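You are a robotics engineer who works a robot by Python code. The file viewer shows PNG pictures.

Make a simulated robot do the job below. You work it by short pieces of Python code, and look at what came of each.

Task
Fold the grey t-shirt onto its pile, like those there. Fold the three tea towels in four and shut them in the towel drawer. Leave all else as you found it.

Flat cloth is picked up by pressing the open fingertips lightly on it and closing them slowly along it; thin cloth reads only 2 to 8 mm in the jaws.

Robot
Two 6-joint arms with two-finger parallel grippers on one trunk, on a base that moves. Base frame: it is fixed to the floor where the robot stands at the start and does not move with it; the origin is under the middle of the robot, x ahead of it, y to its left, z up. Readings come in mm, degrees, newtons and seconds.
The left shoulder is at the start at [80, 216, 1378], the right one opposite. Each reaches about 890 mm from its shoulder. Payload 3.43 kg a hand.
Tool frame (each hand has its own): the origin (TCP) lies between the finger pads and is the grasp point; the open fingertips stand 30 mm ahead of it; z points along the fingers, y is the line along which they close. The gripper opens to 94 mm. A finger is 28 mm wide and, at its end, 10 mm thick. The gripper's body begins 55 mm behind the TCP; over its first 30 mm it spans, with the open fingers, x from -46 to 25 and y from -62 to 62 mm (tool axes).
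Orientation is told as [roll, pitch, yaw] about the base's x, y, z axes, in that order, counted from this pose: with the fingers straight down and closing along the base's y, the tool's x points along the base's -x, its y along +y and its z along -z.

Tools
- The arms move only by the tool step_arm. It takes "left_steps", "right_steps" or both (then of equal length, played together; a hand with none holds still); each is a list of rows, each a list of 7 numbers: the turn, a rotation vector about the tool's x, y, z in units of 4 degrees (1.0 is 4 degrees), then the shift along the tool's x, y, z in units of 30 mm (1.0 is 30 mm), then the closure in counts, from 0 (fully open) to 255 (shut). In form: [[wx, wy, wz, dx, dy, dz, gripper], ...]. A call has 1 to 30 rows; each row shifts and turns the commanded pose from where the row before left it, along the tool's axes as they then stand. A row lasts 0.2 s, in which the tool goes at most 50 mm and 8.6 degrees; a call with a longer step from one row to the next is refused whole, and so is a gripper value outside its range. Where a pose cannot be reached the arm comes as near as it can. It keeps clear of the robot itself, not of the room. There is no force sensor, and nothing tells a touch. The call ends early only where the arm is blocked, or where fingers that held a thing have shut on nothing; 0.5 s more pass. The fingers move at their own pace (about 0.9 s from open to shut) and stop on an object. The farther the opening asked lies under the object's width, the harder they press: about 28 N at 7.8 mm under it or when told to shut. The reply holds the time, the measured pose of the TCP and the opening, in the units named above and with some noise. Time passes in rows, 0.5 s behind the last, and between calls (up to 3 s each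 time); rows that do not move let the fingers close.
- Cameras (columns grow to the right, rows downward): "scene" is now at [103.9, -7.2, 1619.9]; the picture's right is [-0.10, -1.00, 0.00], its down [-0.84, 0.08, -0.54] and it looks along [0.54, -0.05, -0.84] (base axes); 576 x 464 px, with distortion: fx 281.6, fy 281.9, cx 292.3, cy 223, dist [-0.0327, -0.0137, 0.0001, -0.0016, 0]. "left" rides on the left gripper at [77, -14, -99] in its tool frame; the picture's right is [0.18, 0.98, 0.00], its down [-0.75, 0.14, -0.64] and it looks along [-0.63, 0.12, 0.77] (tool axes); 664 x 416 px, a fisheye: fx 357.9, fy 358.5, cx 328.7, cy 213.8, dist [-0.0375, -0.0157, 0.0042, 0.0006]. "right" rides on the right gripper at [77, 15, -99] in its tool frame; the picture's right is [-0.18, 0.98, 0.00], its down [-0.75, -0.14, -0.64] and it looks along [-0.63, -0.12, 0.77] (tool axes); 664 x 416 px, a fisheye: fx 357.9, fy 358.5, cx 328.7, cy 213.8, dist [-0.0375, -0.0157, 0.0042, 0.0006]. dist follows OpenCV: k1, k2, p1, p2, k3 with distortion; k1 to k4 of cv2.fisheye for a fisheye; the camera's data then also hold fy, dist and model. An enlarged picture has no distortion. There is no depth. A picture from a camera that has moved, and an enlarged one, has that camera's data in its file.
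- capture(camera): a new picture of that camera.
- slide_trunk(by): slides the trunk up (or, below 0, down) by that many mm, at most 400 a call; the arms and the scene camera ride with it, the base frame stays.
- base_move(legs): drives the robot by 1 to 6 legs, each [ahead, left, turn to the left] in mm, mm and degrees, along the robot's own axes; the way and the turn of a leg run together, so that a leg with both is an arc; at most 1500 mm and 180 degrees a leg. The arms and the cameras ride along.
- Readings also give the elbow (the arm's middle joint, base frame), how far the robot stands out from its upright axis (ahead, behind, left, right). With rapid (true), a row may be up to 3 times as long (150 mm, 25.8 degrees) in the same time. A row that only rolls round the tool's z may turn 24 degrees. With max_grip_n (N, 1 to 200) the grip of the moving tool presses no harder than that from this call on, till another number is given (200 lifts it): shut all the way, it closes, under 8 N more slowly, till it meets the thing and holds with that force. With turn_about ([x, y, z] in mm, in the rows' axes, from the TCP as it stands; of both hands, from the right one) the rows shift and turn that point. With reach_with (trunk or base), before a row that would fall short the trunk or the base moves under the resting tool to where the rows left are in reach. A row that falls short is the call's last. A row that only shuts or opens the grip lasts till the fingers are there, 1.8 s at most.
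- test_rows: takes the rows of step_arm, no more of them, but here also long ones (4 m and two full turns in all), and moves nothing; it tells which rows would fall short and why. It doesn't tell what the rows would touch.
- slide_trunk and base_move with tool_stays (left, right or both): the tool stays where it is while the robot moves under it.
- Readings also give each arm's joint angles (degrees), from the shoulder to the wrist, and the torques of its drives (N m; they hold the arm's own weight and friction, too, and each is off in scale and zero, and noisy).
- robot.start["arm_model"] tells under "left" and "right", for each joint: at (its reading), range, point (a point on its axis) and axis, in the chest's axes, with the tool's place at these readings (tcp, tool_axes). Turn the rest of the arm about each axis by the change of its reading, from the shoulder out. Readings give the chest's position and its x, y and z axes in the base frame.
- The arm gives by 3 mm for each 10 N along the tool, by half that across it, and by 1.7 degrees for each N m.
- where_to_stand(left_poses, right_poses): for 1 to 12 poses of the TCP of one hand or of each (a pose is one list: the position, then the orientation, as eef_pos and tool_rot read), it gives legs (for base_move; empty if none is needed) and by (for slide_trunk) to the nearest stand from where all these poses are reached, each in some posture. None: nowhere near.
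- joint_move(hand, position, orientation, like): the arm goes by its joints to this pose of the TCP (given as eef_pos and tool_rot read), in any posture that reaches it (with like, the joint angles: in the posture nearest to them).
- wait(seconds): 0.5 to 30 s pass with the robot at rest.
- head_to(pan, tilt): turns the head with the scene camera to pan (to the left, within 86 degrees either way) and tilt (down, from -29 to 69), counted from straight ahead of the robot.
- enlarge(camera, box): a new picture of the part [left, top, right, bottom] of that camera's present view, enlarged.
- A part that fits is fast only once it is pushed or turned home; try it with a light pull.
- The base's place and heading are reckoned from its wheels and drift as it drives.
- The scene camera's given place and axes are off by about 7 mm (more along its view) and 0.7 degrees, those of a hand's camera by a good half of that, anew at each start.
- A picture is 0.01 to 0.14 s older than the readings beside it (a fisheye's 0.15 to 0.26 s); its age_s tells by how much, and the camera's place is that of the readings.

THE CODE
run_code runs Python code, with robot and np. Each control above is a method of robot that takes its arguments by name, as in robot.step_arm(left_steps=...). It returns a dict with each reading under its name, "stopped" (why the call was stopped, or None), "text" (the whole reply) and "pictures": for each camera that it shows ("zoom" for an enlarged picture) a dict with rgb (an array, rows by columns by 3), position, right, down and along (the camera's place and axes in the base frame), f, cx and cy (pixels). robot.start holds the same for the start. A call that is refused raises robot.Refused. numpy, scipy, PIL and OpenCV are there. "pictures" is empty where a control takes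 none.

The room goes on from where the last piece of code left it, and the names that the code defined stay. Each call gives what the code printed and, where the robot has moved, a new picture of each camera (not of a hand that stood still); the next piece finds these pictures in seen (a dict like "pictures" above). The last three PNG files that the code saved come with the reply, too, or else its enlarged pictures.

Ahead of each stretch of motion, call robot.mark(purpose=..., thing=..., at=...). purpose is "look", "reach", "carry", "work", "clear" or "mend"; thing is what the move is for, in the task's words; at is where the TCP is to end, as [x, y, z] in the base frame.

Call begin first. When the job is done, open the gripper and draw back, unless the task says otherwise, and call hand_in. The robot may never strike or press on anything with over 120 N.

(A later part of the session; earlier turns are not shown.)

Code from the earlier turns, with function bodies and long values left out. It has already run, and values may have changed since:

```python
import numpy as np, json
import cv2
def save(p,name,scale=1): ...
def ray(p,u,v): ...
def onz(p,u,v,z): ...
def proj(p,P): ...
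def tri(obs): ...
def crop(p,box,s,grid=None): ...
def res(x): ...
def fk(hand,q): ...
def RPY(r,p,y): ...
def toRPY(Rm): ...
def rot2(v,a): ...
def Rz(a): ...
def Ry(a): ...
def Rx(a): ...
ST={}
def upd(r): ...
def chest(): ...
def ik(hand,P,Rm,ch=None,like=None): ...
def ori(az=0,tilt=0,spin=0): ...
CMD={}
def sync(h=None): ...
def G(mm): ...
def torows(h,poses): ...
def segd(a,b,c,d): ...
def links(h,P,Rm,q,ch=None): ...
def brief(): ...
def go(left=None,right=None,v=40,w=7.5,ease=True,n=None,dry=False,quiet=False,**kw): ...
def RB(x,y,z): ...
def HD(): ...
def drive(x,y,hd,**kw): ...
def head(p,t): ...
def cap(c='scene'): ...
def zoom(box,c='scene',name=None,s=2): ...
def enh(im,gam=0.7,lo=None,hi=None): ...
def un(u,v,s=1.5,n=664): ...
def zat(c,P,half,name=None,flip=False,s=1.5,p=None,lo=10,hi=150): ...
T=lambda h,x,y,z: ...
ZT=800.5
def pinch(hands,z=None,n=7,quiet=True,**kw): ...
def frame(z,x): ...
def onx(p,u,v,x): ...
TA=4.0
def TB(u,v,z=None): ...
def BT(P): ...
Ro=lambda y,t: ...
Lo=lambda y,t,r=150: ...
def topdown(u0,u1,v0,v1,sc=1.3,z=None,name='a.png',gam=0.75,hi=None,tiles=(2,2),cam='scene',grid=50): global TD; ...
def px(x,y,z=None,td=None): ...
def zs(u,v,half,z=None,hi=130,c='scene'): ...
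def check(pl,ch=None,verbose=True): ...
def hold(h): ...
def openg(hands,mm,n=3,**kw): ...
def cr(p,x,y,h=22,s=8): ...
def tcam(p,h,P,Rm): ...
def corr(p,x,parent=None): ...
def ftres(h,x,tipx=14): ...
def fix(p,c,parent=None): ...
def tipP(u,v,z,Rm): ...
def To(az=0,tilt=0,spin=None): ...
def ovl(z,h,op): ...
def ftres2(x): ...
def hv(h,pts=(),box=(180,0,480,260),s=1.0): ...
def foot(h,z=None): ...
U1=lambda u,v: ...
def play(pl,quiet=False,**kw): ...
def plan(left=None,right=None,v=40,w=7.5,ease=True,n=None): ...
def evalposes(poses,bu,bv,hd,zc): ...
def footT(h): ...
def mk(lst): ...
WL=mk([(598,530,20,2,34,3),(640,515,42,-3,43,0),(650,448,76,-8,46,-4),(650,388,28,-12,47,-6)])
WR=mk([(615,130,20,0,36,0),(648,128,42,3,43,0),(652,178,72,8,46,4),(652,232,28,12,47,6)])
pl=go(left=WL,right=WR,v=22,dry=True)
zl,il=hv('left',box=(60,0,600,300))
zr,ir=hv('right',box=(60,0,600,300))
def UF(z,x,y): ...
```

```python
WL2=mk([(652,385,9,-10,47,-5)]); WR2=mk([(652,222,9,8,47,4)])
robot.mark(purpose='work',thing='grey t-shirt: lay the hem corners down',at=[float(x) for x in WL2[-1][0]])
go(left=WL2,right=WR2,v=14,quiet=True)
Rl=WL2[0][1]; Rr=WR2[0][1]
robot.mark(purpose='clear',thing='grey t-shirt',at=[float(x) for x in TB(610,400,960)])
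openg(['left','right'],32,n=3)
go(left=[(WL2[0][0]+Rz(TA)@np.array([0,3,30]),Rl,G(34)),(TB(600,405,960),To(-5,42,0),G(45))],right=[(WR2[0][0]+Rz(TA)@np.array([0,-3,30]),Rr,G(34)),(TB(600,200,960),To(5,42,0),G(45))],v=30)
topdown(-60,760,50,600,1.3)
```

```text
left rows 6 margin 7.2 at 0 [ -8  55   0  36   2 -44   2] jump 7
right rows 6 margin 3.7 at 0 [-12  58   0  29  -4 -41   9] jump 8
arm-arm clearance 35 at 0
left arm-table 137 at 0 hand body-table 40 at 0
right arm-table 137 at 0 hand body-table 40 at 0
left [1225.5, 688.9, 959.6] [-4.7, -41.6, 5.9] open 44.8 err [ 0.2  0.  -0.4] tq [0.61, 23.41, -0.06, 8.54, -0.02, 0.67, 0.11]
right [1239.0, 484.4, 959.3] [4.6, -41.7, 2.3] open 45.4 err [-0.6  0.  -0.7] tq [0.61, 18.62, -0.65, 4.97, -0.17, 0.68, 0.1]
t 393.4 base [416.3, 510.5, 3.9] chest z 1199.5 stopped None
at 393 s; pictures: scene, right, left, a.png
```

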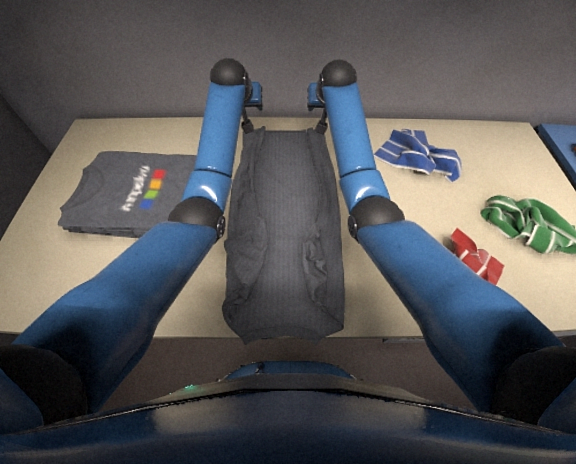

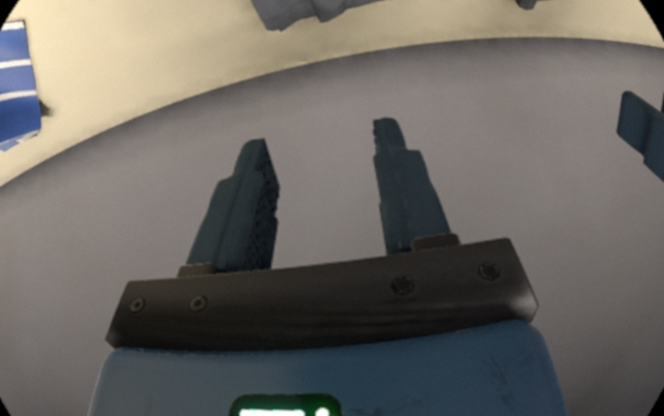

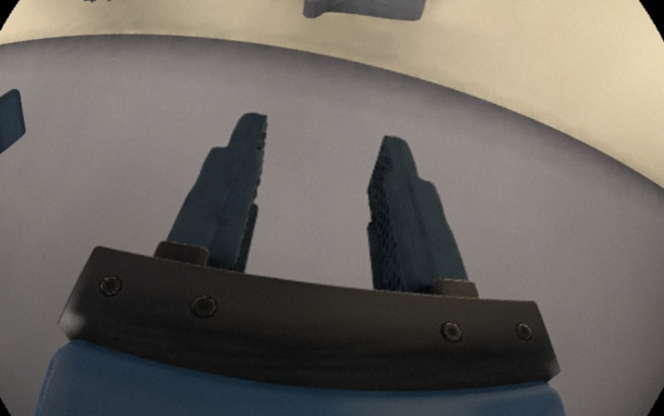

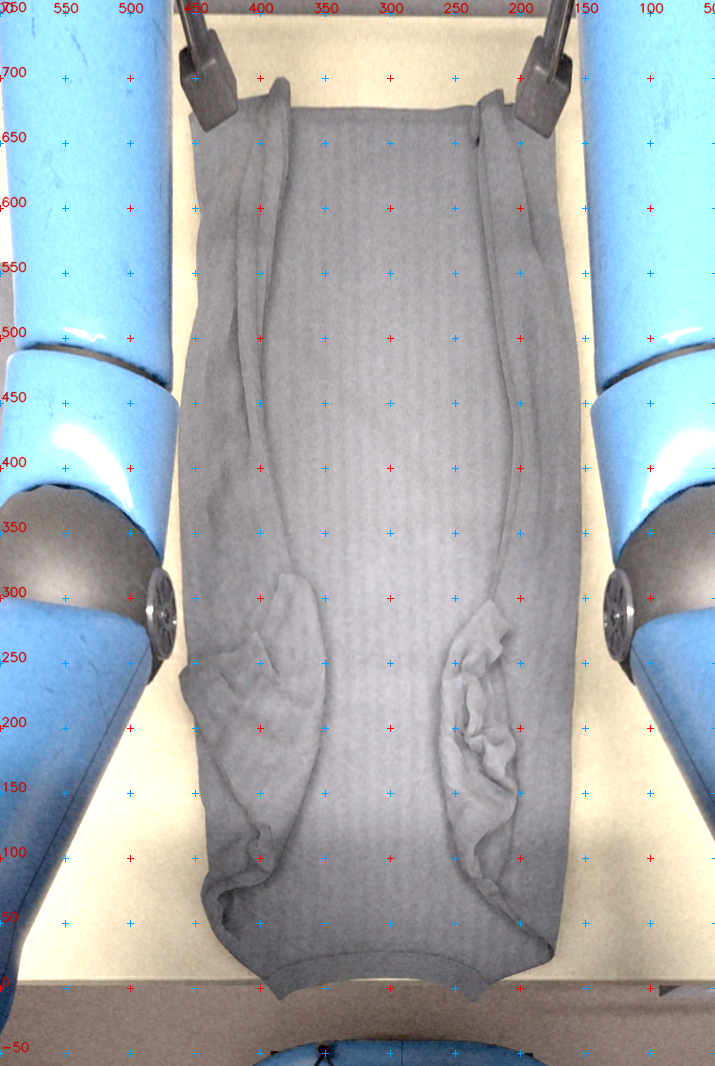

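```python
z1,i1=zs(390,400,42,hi=140); z2,i2=zs(390,205,42,hi=140)
for z,im in((z1,i1),(z2,i2)): pass
def markp(z,im,pts,col=(255,0,0)):
    im=im.copy()
    for P in pts:
        x,y=proj(z,P)[0]; cv2.circle(im,(int(round(x)),int(round(y))),2,col,-1)
    return im
g1=[TB(u,v,ZT+8) for u in(300,350,400,450) for v in (350,400,450)]
g2=[TB(u,v,ZT+8) for u in(300,350,400,450) for v in (150,200,250)]
save(np.hstack([markp(z1,i1,g1),markp(z2,i2,g2)]),'a.png',1.2)
```

```text
at 393 s; pictures: a.png
```

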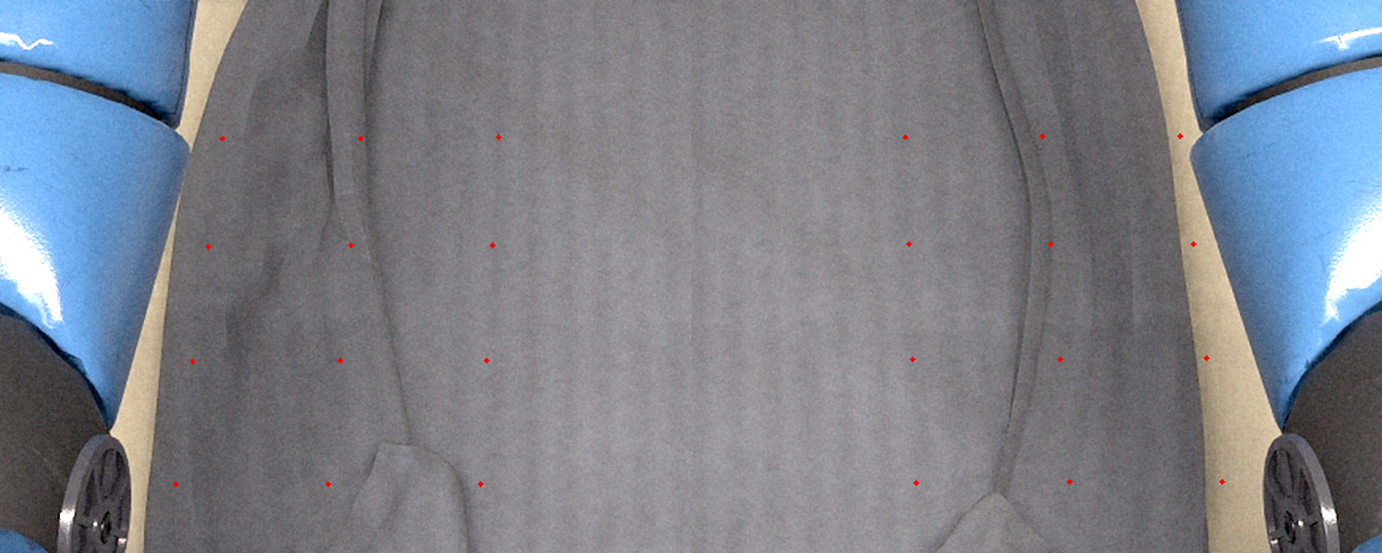

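```python
c,A=chest(); print(c,BT(c))
for zc in (1300,1340,1380,1400):
    ch=(np.array([c[0],c[1],zc]),A); out=[]
    for h,P,Rm in [('left',TB(390,400,836),To(0,5,8)),('right',TB(400,200,836),To(0,5,0)),('left',TB(390,365,850),To(-60,16,5)),('right',TB(400,238,850),To(60,16,0)),
                   ('left',TB(60,420,831),To(0,0,-110)),('right',TB(35,190,831),To(0,0,105)),('left',TB(490,425,850),To(0,10,-100)),('right',TB(490,180,850),To(0,10,100)),('left',TB(235,425,1200),To(0,45,-100))]:
        q,mg=ik(h,P,Rm,ch); out.append(round(mg,1))
    print(zc,out)
```

```text
[ 416.8  514.  1199.5] [-218.71575239  286.95584967 1199.5       ]
1300 [np.float64(15.7), np.float64(17.7), np.float64(18.9), np.float64(21.3), np.float64(2.4), np.float64(2.5), np.float64(18.4), np.float64(15.4), np.float64(-25.9)]
1340 [np.float64(22.5), np.float64(24.7), np.float64(25.5), np.float64(28.0), np.float64(10.2), np.float64(10.3), np.float64(10.3), np.float64(7.3), np.float64(-17.6)]
1380 [np.float64(30.0), np.float64(24.0), np.float64(32.5), np.float64(31.1), np.float64(17.5), np.float64(17.7), np.float64(1.1), np.float64(-1.8), np.float64(-8.2)]
1400 [np.float64(25.6), np.float64(18.5), np.float64(32.8), np.float64(25.7), np.float64(21.1), np.float64(21.3), np.float64(-3.8), np.float64(-6.7), np.float64(-3.7)]
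at 393 s; pictures: none, as the robot has not moved
```

```python
robot.mark(purpose='reach',thing='grey t-shirt: flap edges in the middle',at=[float(x) for x in TB(385,402,836)])
upd(robot.slide_trunk(by=165)); sync()
Rl=To(0,0,8); Rr=To(0,0,0)
go(left=[(TB(420,404,930),To(0,8,6),G(42)),(TB(385,402,858),Rl,G(42))],right=[(TB(425,196,930),To(0,8,0),G(42)),(TB(395,197,858),Rr,G(42))],v=42)
zl,il=hv('left',foot('left',ZT+5)); zr,ir=hv('right',foot('right',ZT+5))
save(np.hstack([il,ir]),'b.png',1)
```

```text
left rows 10 margin 16.0 at 6 [-10  33   0  76  -2 -99  16] jump 6
right rows 10 margin 17.4 at 6 [-13  35   0  73  -2 -98  13] jump 6
arm-arm clearance 55 at 9
left arm-table 208 at 9 hand body-table 112 at 9
right arm-table 207 at 9 hand body-table 113 at 9
left [1011.3, 670.1, 858.3] [0.0, -0.2, 12.2] open 41.7 err [ 0.3 -0.8  0.3] tq [0.96, 17.38, 0.04, 8.58, 0.1, -0.2, 0.03]
right [1034.9, 466.7, 858.8] [-0.1, -0.2, 4.2] open 42.3 err [-0.4 -0.4  0.8] tq [0.82, 14.0, -0.48, 4.63, 0.0, 0.03, 0.06]
t 398.5 base [416.3, 510.5, 3.9] chest z 1362.2 stopped None
at 399 s; pictures: scene, right, left, b.png
```

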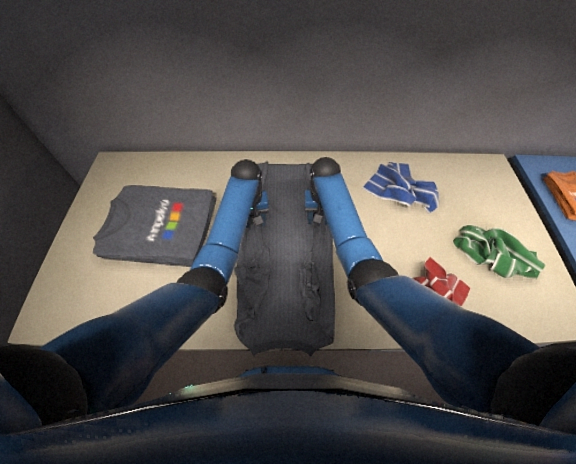

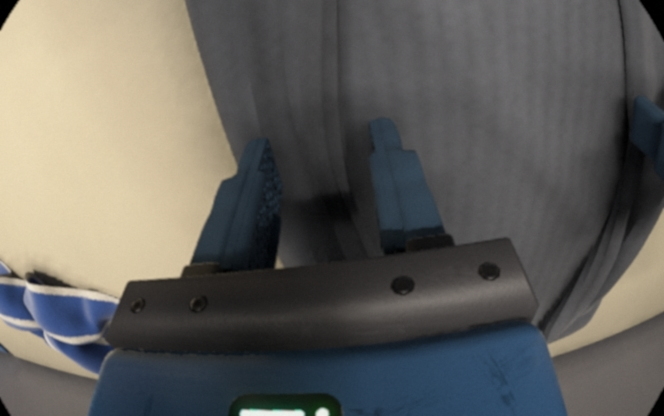

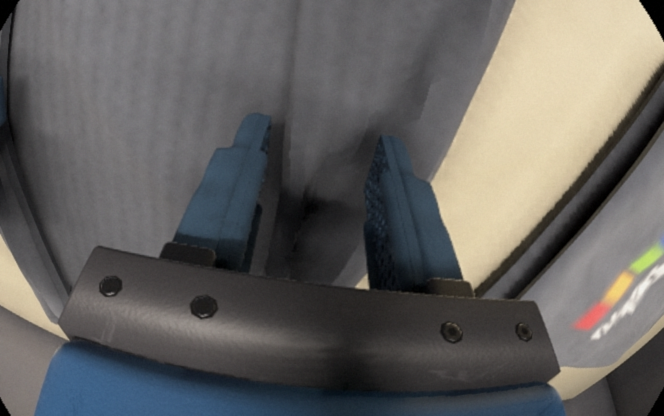

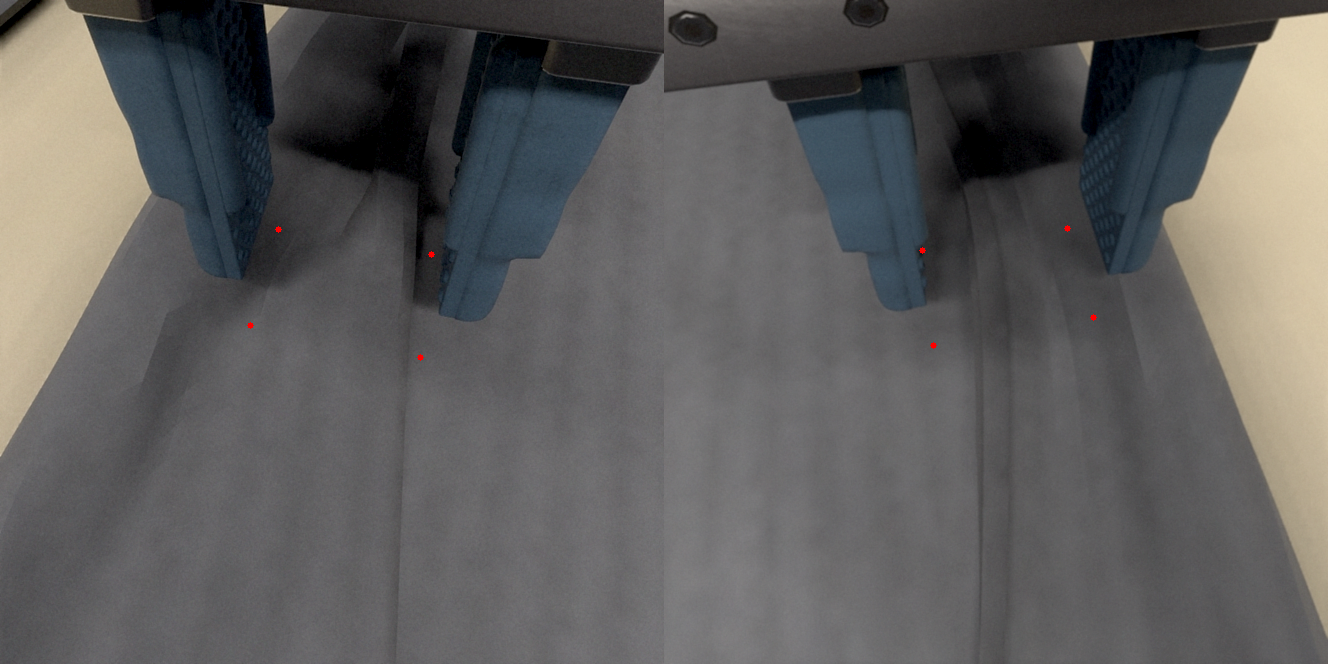

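```python
go(left=[(TB(385,397,835.5),Rl,G(42))],right=[(TB(395,198,835.5),Rr,G(42))],v=14,quiet=True)
robot.mark(purpose='work',thing='grey t-shirt: draw the side flaps in',at=[float(x) for x in TB(385,365,845)])
pinch(['left','right'],n=6)
go(left=[(TB(385,385,856),To(-90,6,8),255)],right=[(TB(395,212,856),To(90,6,0),255)],v=14)
zl,il=hv('left',box=(100,0,560,300)); zr,ir=hv('right',box=(100,0,560,300))
save(np.hstack([il,ir]),'b.png',1)
topdown(-60,760,50,600,1.1)
```

```text
pinch [('left', 2.5, [1011.3, 665.3, 836.1]), ('right', 3.4, [1034.6, 467.8, 836.5])]
left rows 3 margin 20.7 at 2 [-10  30   0  65   6 -94  19] jump 3
right rows 3 margin 23.2 at 2 [-13  33   0  60   6 -92  13] jump 3
arm-arm clearance 38 at 2
left arm-table 190 at 0 hand body-table 93 at 0
right arm-table 190 at 0 hand body-table 93 at 0
left [1012.3, 653.9, 856.4] [-6.0, 0.7, 12.1] open 2.5 err [ 0.1 -0.   0.4] tq [0.4, 17.77, 0.23, 8.06, 0.21, -0.07, 0.15]
right [1033.6, 481.3, 856.3] [6.1, 0.2, 4.2] open 3.1 err [-0.6 -0.7  0.3] tq [1.28, 14.75, -0.41, 4.15, 0.07, 0.12, 0.07]
t 404.4 base [416.3, 510.5, 3.9] chest z 1362.1 stopped None
at 405 s; pictures: scene, right, left, b.png, a.png
```

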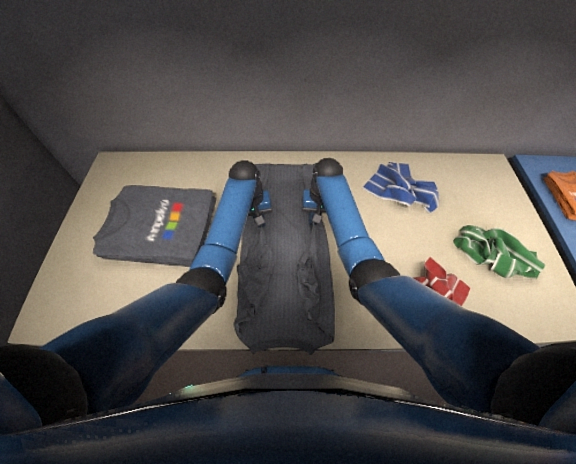

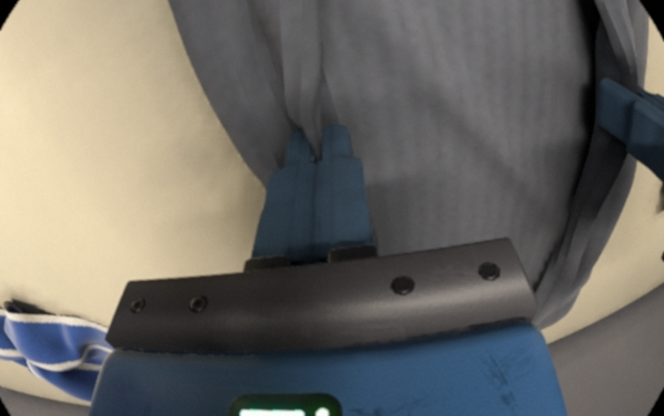

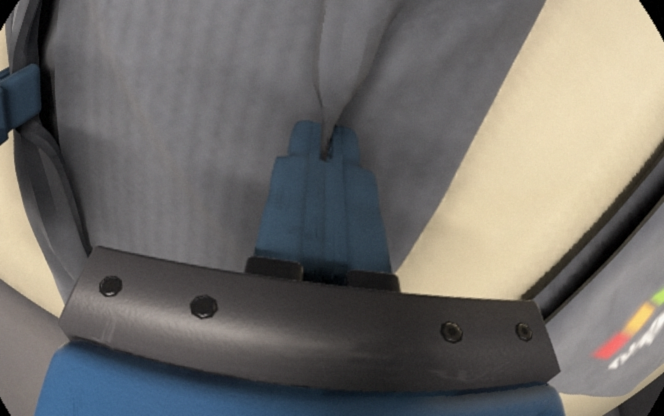

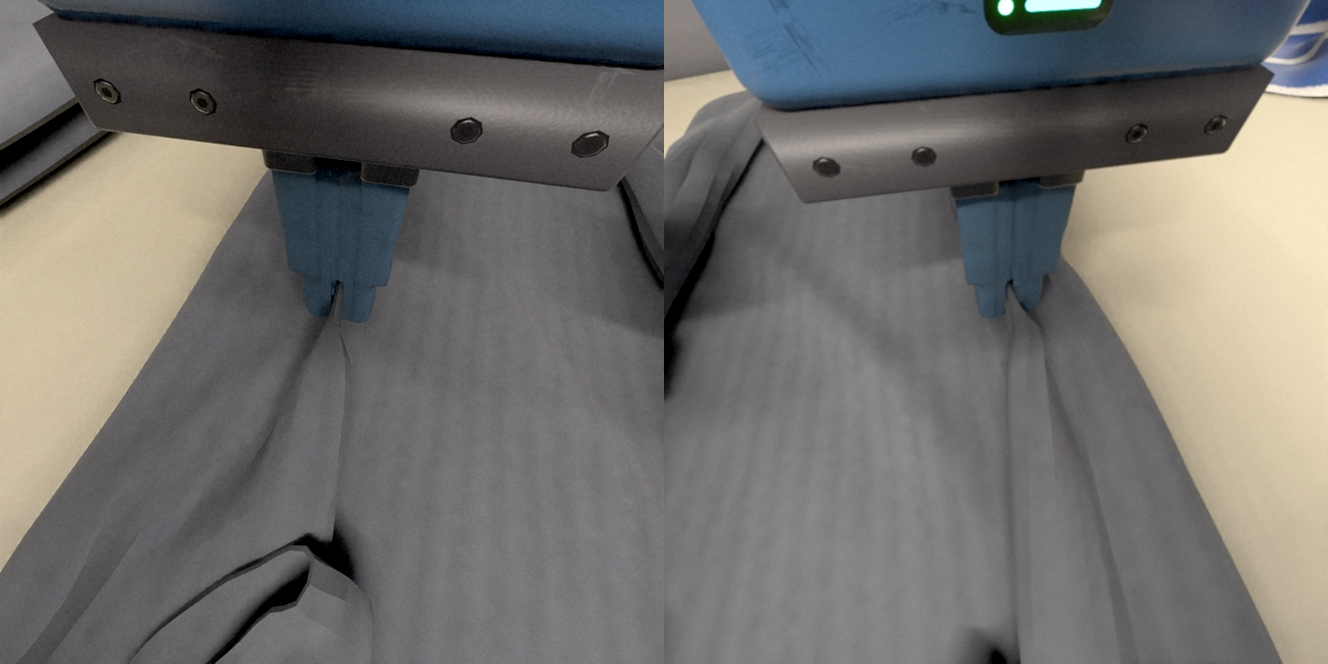

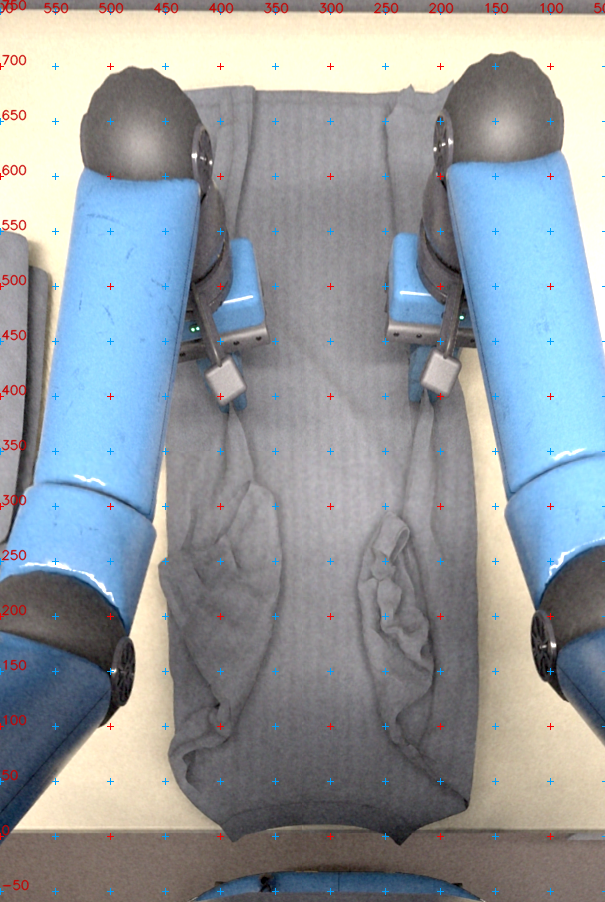

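```python
Rl=To(-90,12,4); Rr=To(90,12,0)
go(left=[(TB(385,376,850),To(-90,10,5),255),(TB(385,369,839),Rl,255)],right=[(TB(395,219,850),To(90,10,0),255),(TB(395,226,839),Rr,255)],v=12)
robot.mark(purpose='clear',thing='grey t-shirt',at=[float(x) for x in TB(360,400,900)])
openg(['left','right'],24,n=2)
robot.mark(purpose='reach',thing='grey t-shirt: shoulder corners',at=[float(x) for x in TB(60,425,831)])
pl=go(left=[(TB(383,374,865),Rl,G(26)),(TB(300,420,930),To(-90,6,-25),G(40)),(TB(170,445,920),To(0,0,-65),G(50))],right=[(TB(393,221,865),Rr,G(26)),(TB(300,180,930),To(90,6,25),G(40)),(TB(170,150,920),To(0,0,65),G(50))],v=42,w=8,dry=True)
```

```text
left rows 4 margin 21.3 at 0 [-10  30   0  65   7 -94  18] jump 3
right rows 4 margin 23.8 at 0 [-13  33   0  60   7 -91  13] jump 3
arm-arm clearance 23 at 3
left arm-table 184 at 3 hand body-table 79 at 3
right arm-table 184 at 3 hand body-table 79 at 3
left [1013.6, 637.7, 839.4] [-12.3, 0.6, 7.8] open 2.5 err [ 0.3 -0.3  0.4] tq [0.56, 16.88, -0.01, 8.33, 0.31, -0.15, 0.12]
right [1033.0, 495.8, 839.8] [12.2, 0.1, 4.1] open 3.1 err [-0.3 -0.2  0.8] tq [1.29, 14.05, -0.58, 4.46, 0.22, 0.03, -0.04]
t 405.7 base [416.3, 510.5, 3.9] chest z 1362.2 stopped None
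left rows 14 margin -5.4 at 11 [  -9    2    0  118    1 -120  -47] jump 7
right rows 14 margin -5.2 at 11 [ -13    3    0  117    1 -120  -43] jump 8
arm-arm clearance 27 at 0
left arm-table 160 at 9 hand body-table 90 at 0
right arm-table 160 at 9 hand body-table 91 at 0
at 407 s; pictures: scene, right, left
```

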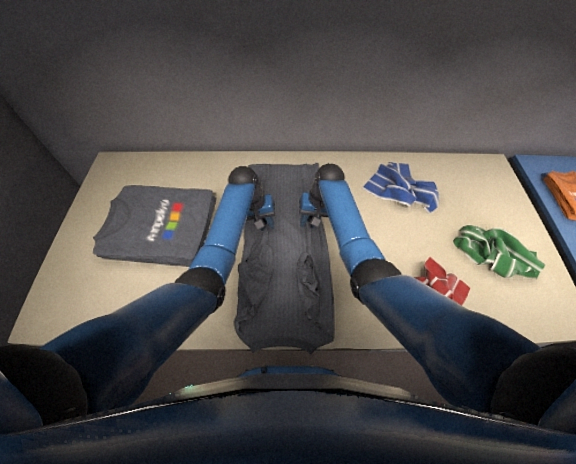

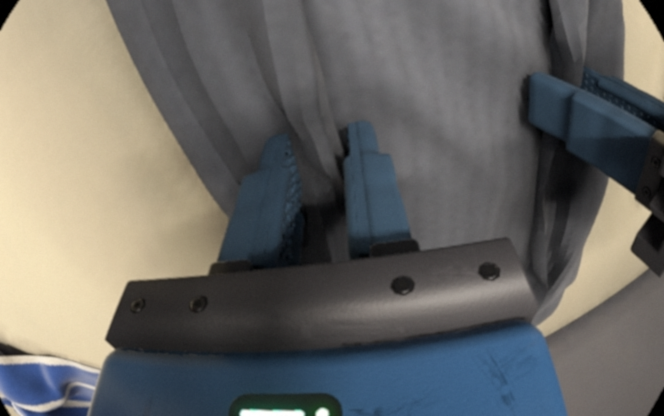

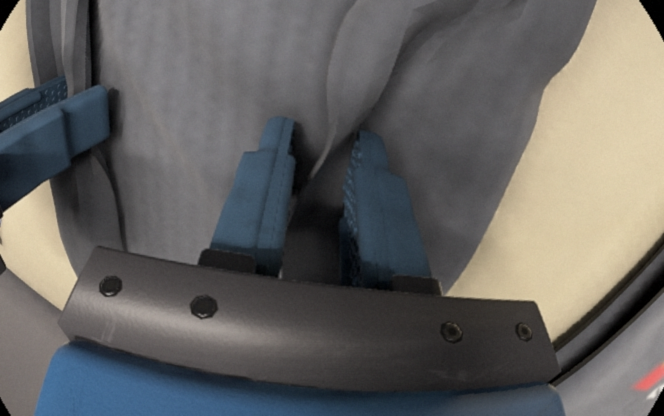

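```python
topdown(-40,300,120,500,2.6)
```

```text
at 407 s; pictures: a.png
```

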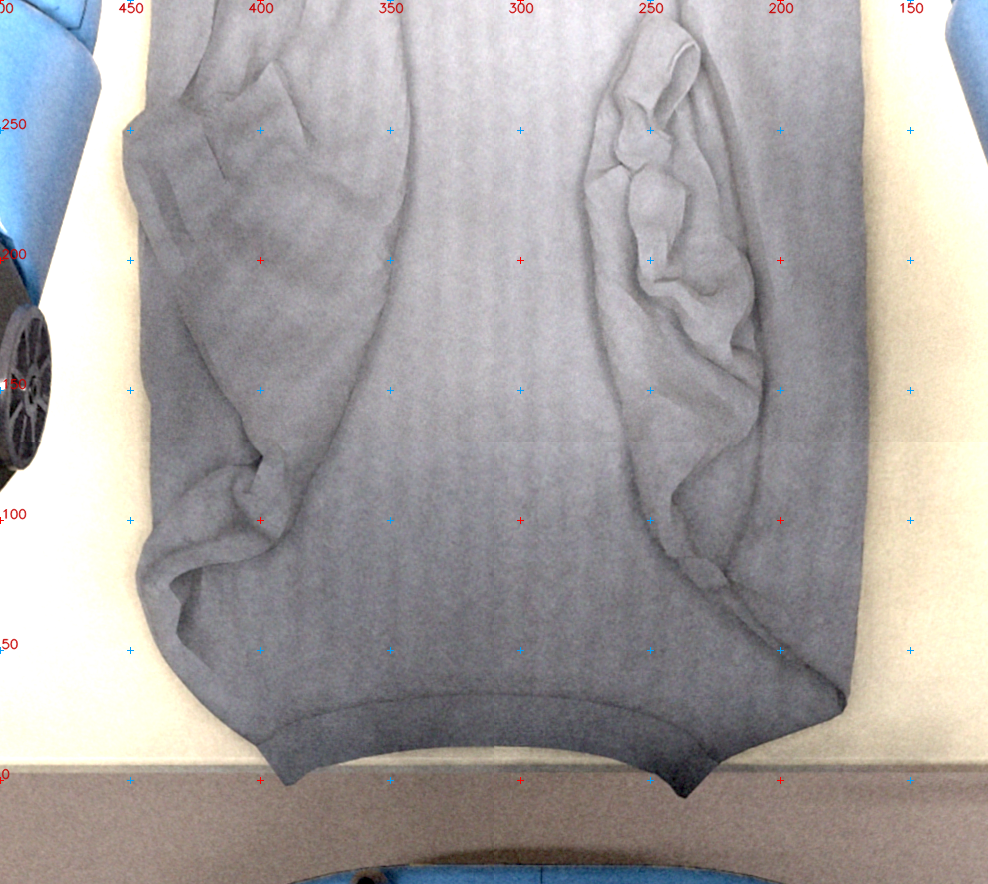

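```python
Rl=To(-90,12,4); Rr=To(90,12,0)
WL=[(TB(383,374,865),Rl,G(26)),(TB(300,420,912),To(-40,10,-25),G(40)),(TB(160,440,905),To(0,10,-70),G(52)),(TB(56,427,872),To(0,0,-105),G(58))]
WR=[(TB(393,221,865),Rr,G(26)),(TB(300,180,912),To(40,10,25),G(40)),(TB(160,165,905),To(0,10,70),G(50)),(TB(38,188,872),To(0,0,105),G(50))]
pl=go(left=WL,right=WR,v=44,w=8,dry=True)
```

```text
left rows 22 margin 6.5 at 10 [ -10    2    0  116    2 -108  -37] jump 7
right rows 22 margin 6.2 at 18 [ -26  -17    0  130   -1 -109  -67] jump 8
arm-arm clearance 26 at 0
left arm-table 160 at 8 hand body-table 90 at 0
right arm-table 160 at 8 hand body-table 90 at 0
at 407 s; pictures: none, as the robot has not moved
```

```python
play(pl)
zl,il=hv('left',foot('left',ZT+3),box=(150,0,510,280)); zr,ir=hv('right',foot('right',ZT+3),box=(150,0,510,280))
save(np.hstack([il,ir]),'b.png',1)
topdown(-60,760,50,600,1.1)
```

```text
left [680.6, 672.4, 871.3] [0.2, 0.2, -101.0] open 57.7 err [-0.5 -0.5 -0.7] tq [0.92, 1.6, 0.03, 8.06, 0.07, -0.09, 0.14]
right [679.2, 432.3, 872.1] [-0.1, 0.0, 108.9] open 50.1 err [-0.6 -0.9  0.1] tq [1.71, 0.98, -0.26, 4.77, -0.06, 0.04, 0.01]
t 412.3 base [416.4, 510.5, 3.9] chest z 1362.2 stopped None
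at 412 s; pictures: scene, right, left, b.png, a.png
```

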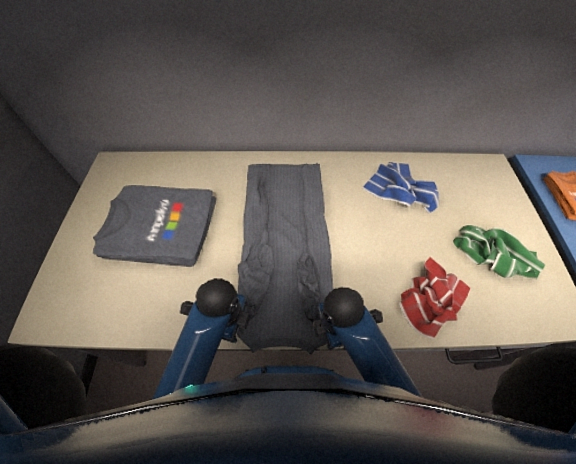

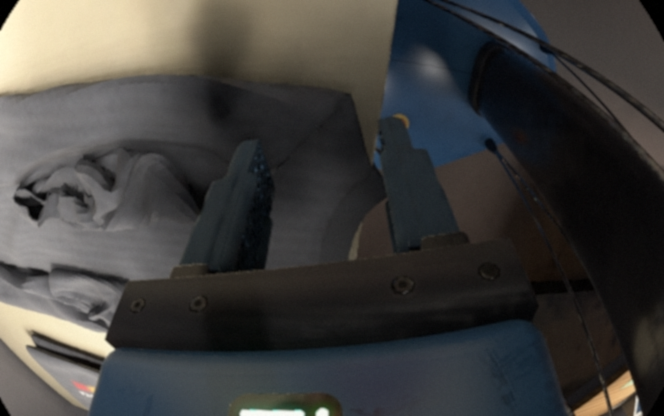

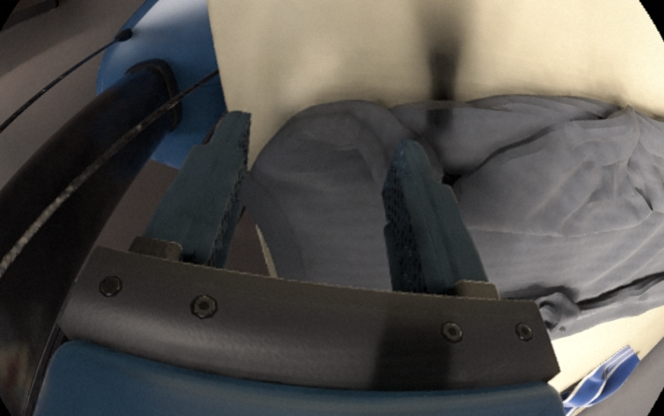

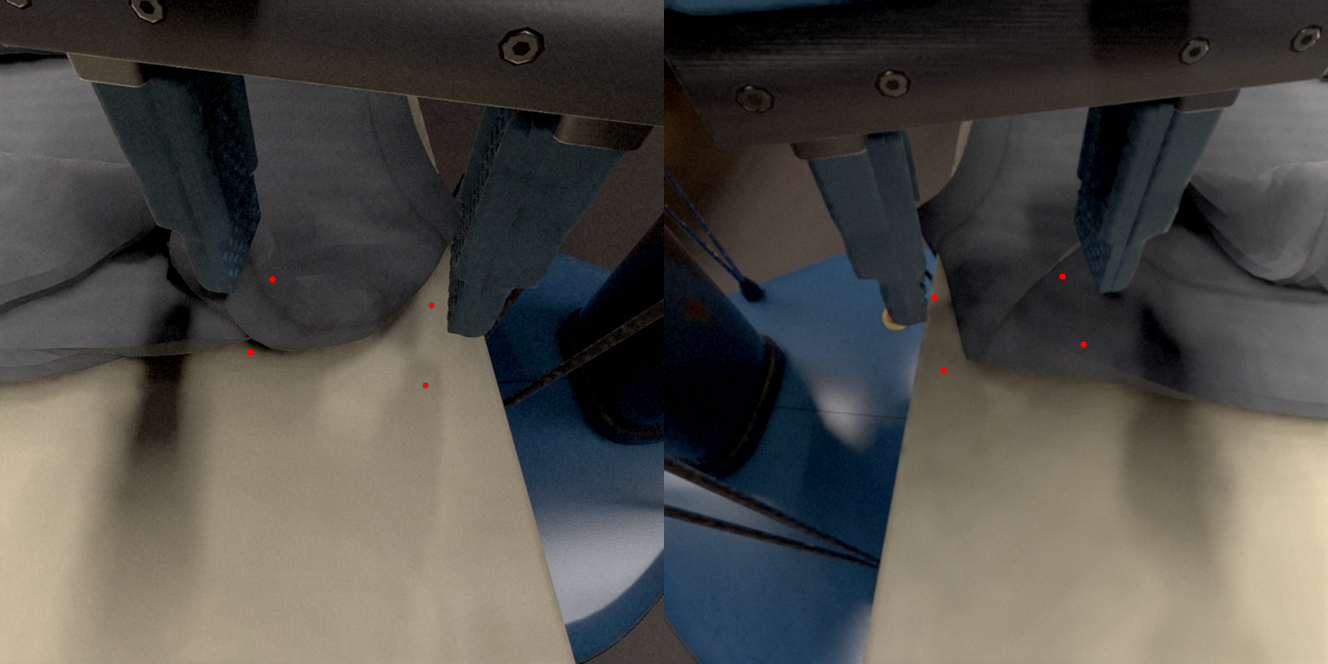

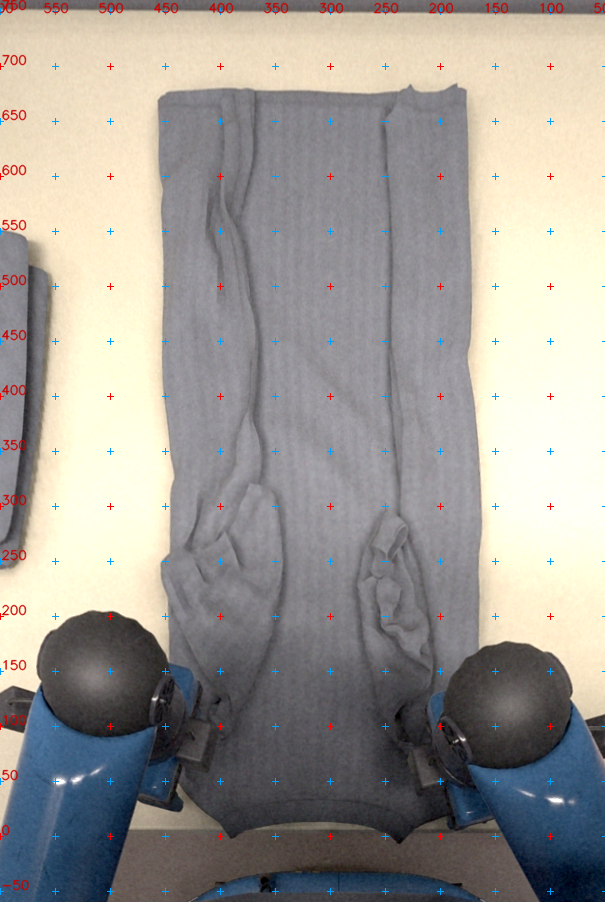

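```python
Rl=To(0,0,-105); Rr=To(0,0,105)
go(left=[(TB(58,422,845),Rl,G(58)),(TB(58,422,831),Rl,G(58))],right=[(TB(41,191,845),Rr,G(50)),(TB(41,191,830.8),Rr,G(50))],v=16,quiet=True)
robot.mark(purpose='work',thing='grey t-shirt: pinch the shoulders',at=[float(x) for x in TB(58,422,831)])
pinch(['left','right'],n=7)
zl,il=hv('left',box=(150,0,510,280)); zr,ir=hv('right',box=(150,0,510,280))
save(np.hstack([il,ir]),'b.png',1)
for nm,(u,z,t) in dict(a=(90,900,10),b=(110,980,25),c=(130,1050,40),d=(150,1120,55),e=(170,1160,65),f=(235,1130,50),g=(330,1060,30),h=(440,960,15),i=(520,850,22),j=(550,850,28)).items():
    print(nm,[ (tt,round(ik('left',TB(u,425,z),To(0,tt,-100))[1]),round(ik('right',TB(u,190,z),To(0,tt,100))[1])) for tt in (t-10,t,t+10,t+20)])
```

```text
pinch [('left', 6.7, [684.8, 667.4, 835.4]), ('right', 7.3, [682.4, 436.0, 834.3])]
a [(0, 0, -1), (10, 11, 10), (20, 10, 13), (30, 10, 13)]
b [(15, -1, -2), (25, 0, 3), (35, -1, 2), (45, 1, 3)]
c [(30, -7, -4), (40, -8, -5), (50, -7, -4), (60, -5, -2)]
d [(45, -14, -10), (55, -14, -10), (65, -12, -8), (75, -8, -5)]
e [(55, -15, -11), (65, -15, -11), (75, -12, -8), (85, -8, -4)]
f [(40, -2, -2), (50, -3, 0), (60, -3, 0), (70, -2, 1)]
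g [(20, -4, -3), (30, 6, 7), (40, 18, 18), (50, 19, 21)]
h [(5, 12, 13), (15, 18, 19), (25, 26, 27), (35, 36, 37)]
i [(12, -6, -10), (22, 7, 3), (32, 16, 12), (42, 22, 18)]
j [(18, -11, -15), (28, 0, -4), (38, 8, 4), (48, 12, 8)]
at 422 s; pictures: scene, right, left, b.png
```

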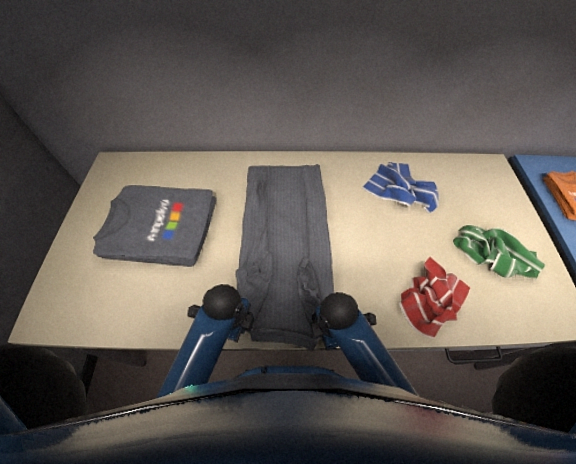

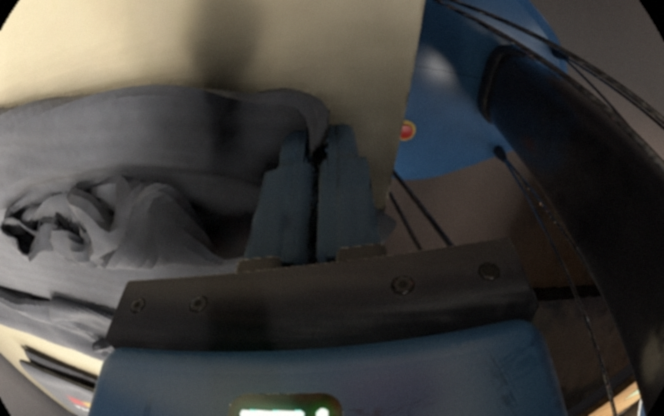

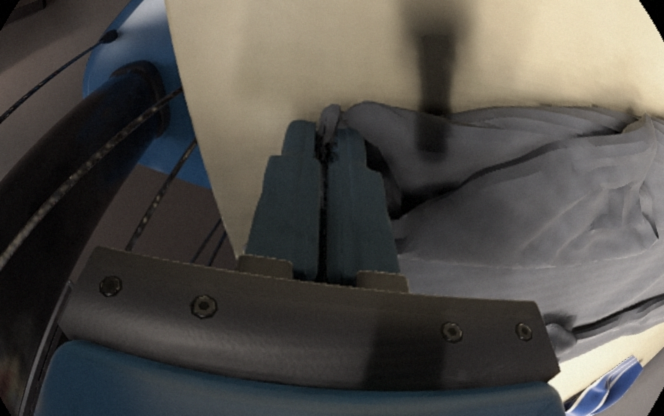

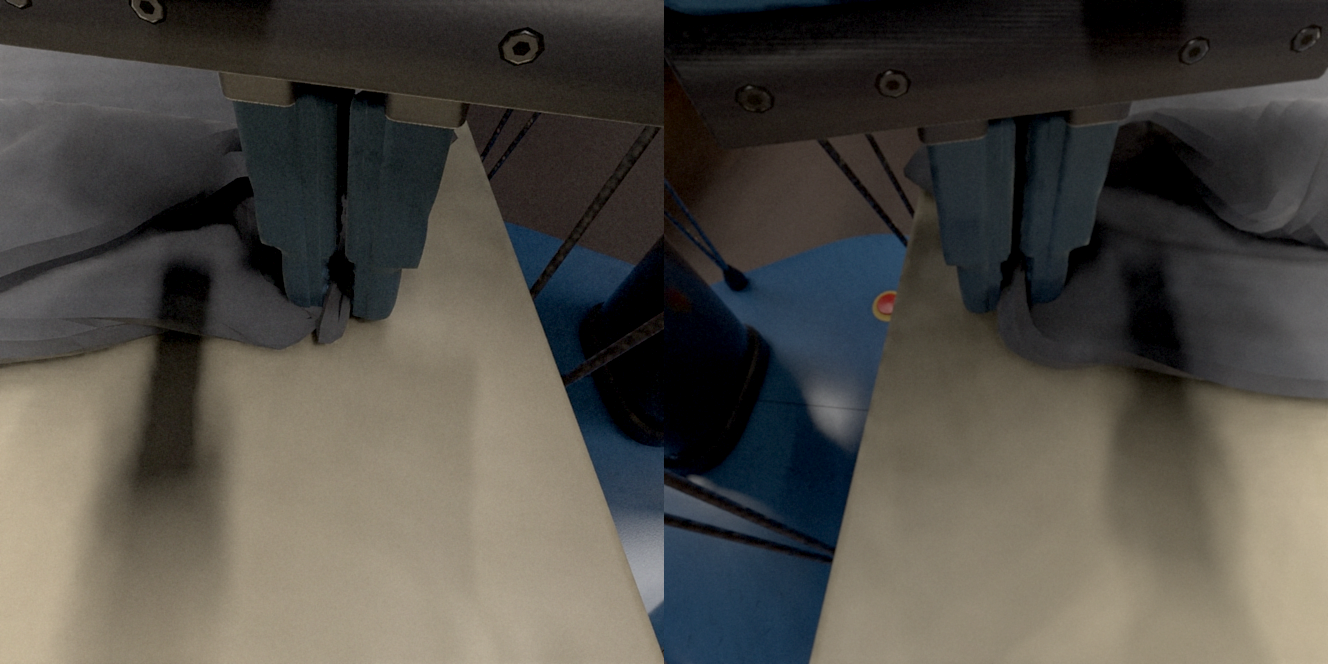

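```python
c,A=chest()
for zc in (1420,1440,1470,1500):
    ch=(np.array([c[0],c[1],zc]),A)
    print(zc,[(round(ik('left',TB(u+8,425,z),To(0,t,-100),ch)[1]),round(ik('right',TB(u-8,190,z),To(0,t,100),ch)[1])) for u,z,t in [(80,980,20),(110,1060,35),(125,1095,45),(200,1095,42),(300,1075,35),(390,1010,22),(460,930,18)]])
```

```text
1420 [(7, 8), (-3, -2), (-6, -4), (3, 4), (19, 18), (21, 20), (30, 33)]
1440 [(10, 11), (0, 1), (-3, -2), (5, 6), (22, 21), (24, 23), (25, 28)]
1470 [(15, 16), (4, 6), (1, 3), (9, 10), (28, 27), (29, 28), (17, 20)]
1500 [(20, 21), (9, 10), (6, 8), (13, 14), (31, 31), (34, 34), (9, 12)]
at 422 s; pictures: none, as the robot has not moved
```

```python
robot.mark(purpose='work',thing='grey t-shirt: fold the top half over the hem',at=[float(x) for x in TB(130,425,1095)])
go(left=[(TB(72,423,856),To(0,8,-103),255)],right=[(TB(55,190,856),To(0,8,103),255)],v=18,quiet=True)
upd(robot.slide_trunk(by=120)); sync()
for h in CMD: CMD[h][2]=255
go(left=[(TB(112,424,1050),To(0,33,-97),255),(TB(134,425,1090),To(0,44,-95),255)],right=[(TB(100,191,1050),To(0,33,97),255),(TB(128,192,1090),To(0,44,95),255)],v=22)
topdown(-60,760,50,600,1.1)
```

```text
left rows 8 margin 4.0 at 7 [-30 -31   0 143 -22 -73 -65] jump 4
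right rows 8 margin 6.4 at 7 [-44 -27   0 141 -29 -80 -55] jump 4
arm-arm clearance 117 at 7
left arm-table 319 at 0 hand body-table 226 at 0
right arm-table 320 at 0 hand body-table 247 at 0
left [758.6, 676.2, 1090.5] [44.0, 3.4, -89.4] open 4.2 err [-0.4 -0.1  0.5] tq [0.69, -1.12, 0.11, 9.28, -0.52, 0.52, 0.11]
right [769.4, 444.2, 1091.3] [-44.0, 3.7, 97.4] open 5.9 err [0.1 0.7 1.3] tq [0.67, -0.29, -0.65, 4.5, -0.61, 0.52, 0.07]
t 427.5 base [416.3, 510.5, 3.9] chest z 1483.4 stopped None
at 428 s; pictures: scene, right, left, a.png
```

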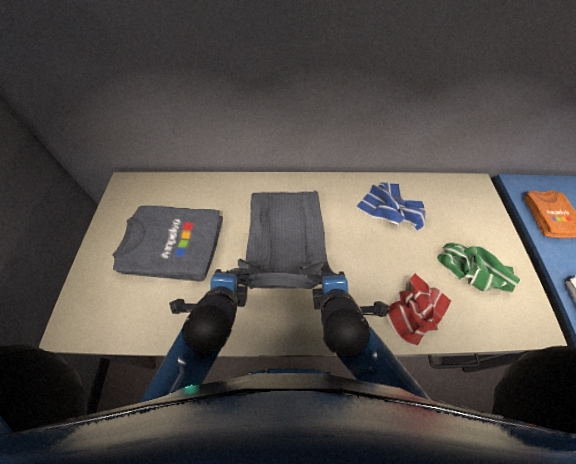

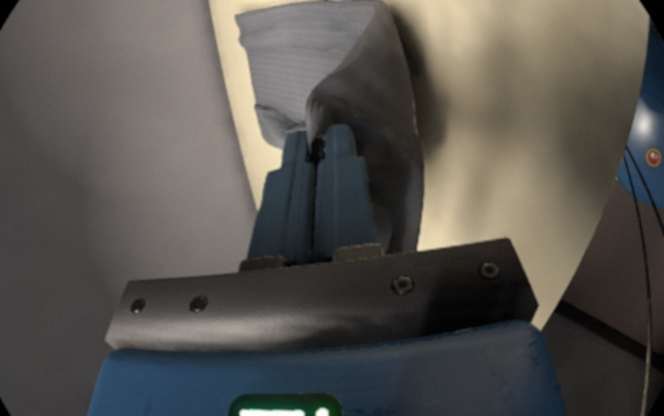

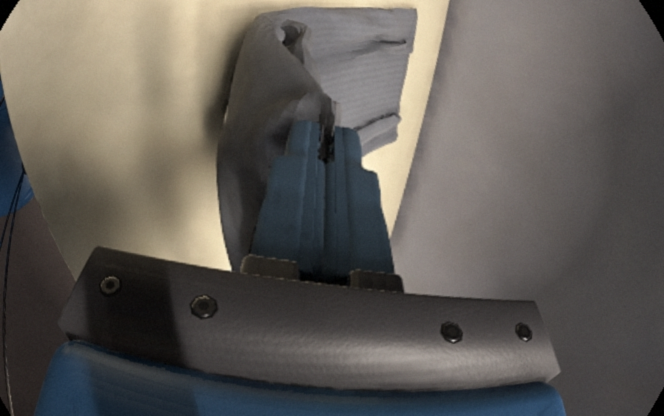

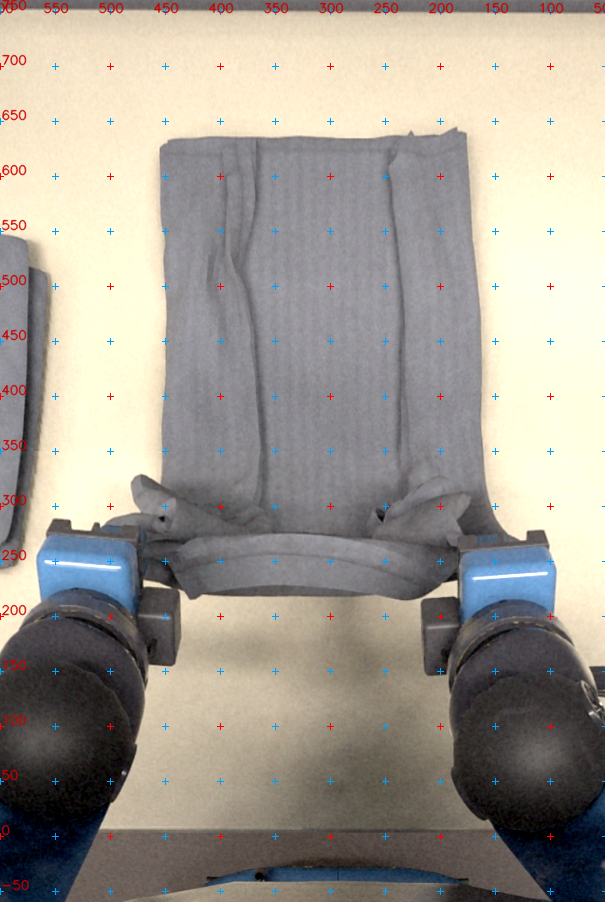

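```python
upd(robot.slide_trunk(by=100)); sync()
for h in CMD: CMD[h][2]=255
brief()
topdown(-60,760,50,600,1.1)
```

```text
left [758.5, 676.3, 1114.7] [43.9, 3.4, -89.4] open 4.2 err [0. 0. 0.] tq [0.5, -0.29, -0.21, 9.21, -0.43, 0.55, 0.03]
right [768.7, 444.1, 1116.2] [-43.9, 3.8, 97.4] open 5.9 err [0. 0. 0.] tq [0.88, 0.5, -0.64, 5.13, -0.52, 0.42, -0.04]
t 429.3 base [416.3, 510.5, 3.9] chest z 1507.9 stopped None
at 431 s; pictures: scene, right, left, a.png
```

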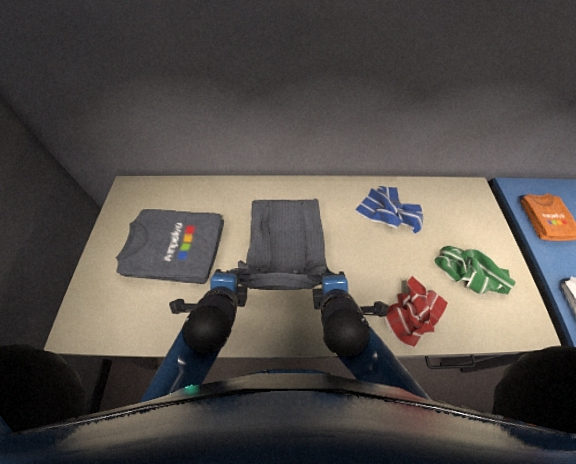

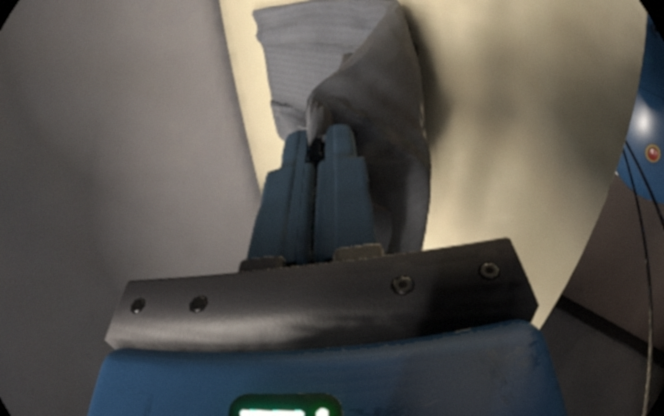

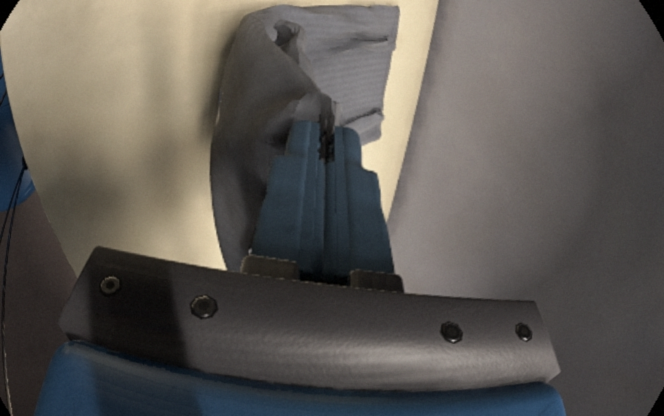

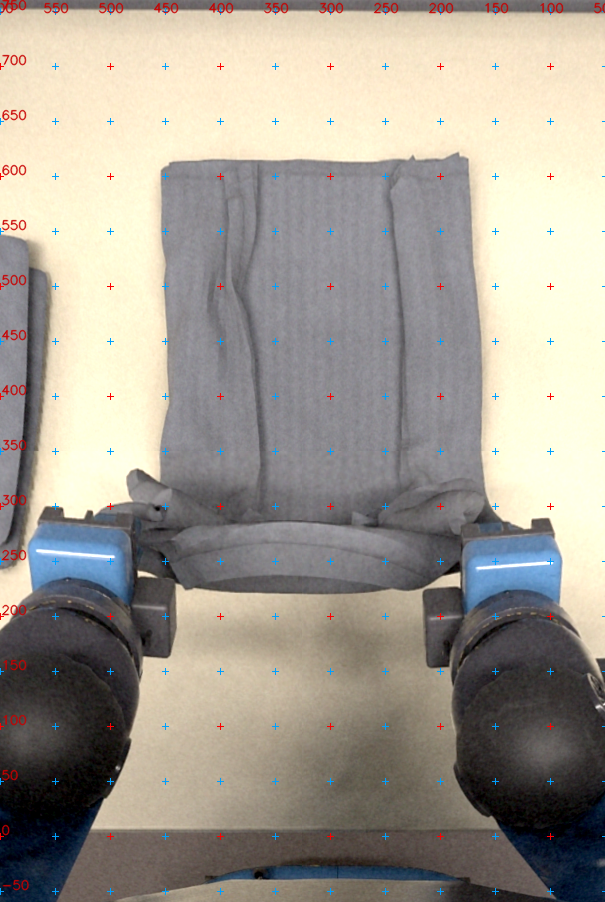

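```python
def keepg():
    pass
r=upd(robot.base_move(legs=[[-92,0,0]])); sync(); brief()
topdown(-60,760,50,600,1.1)
print(BT(ST['left_eef_pos']),BT(ST['right_eef_pos']),CMD['left'][2],CMD['right'][2])
```

```text
left [660.9, 671.2, 1117.2] [44.2, 3.4, -89.2] open 4.2 err [0. 0. 0.] tq [0.27, -0.44, 0.11, 9.09, -0.53, 0.7, 0.11]
right [672.3, 439.0, 1118.1] [-44.2, 3.8, 97.5] open 5.9 err [0. 0. 0.] tq [0.55, 0.35, -0.52, 4.53, -0.54, 0.53, 0.08]
t 432.6 base [327.5, 509.8, 3.9] chest z 1507.9 stopped None
[  35.75534995  426.74536313 1117.2       ] [  30.93012692  194.31576686 1118.1       ] 255 255
at 435 s; pictures: scene, right, left, a.png
```

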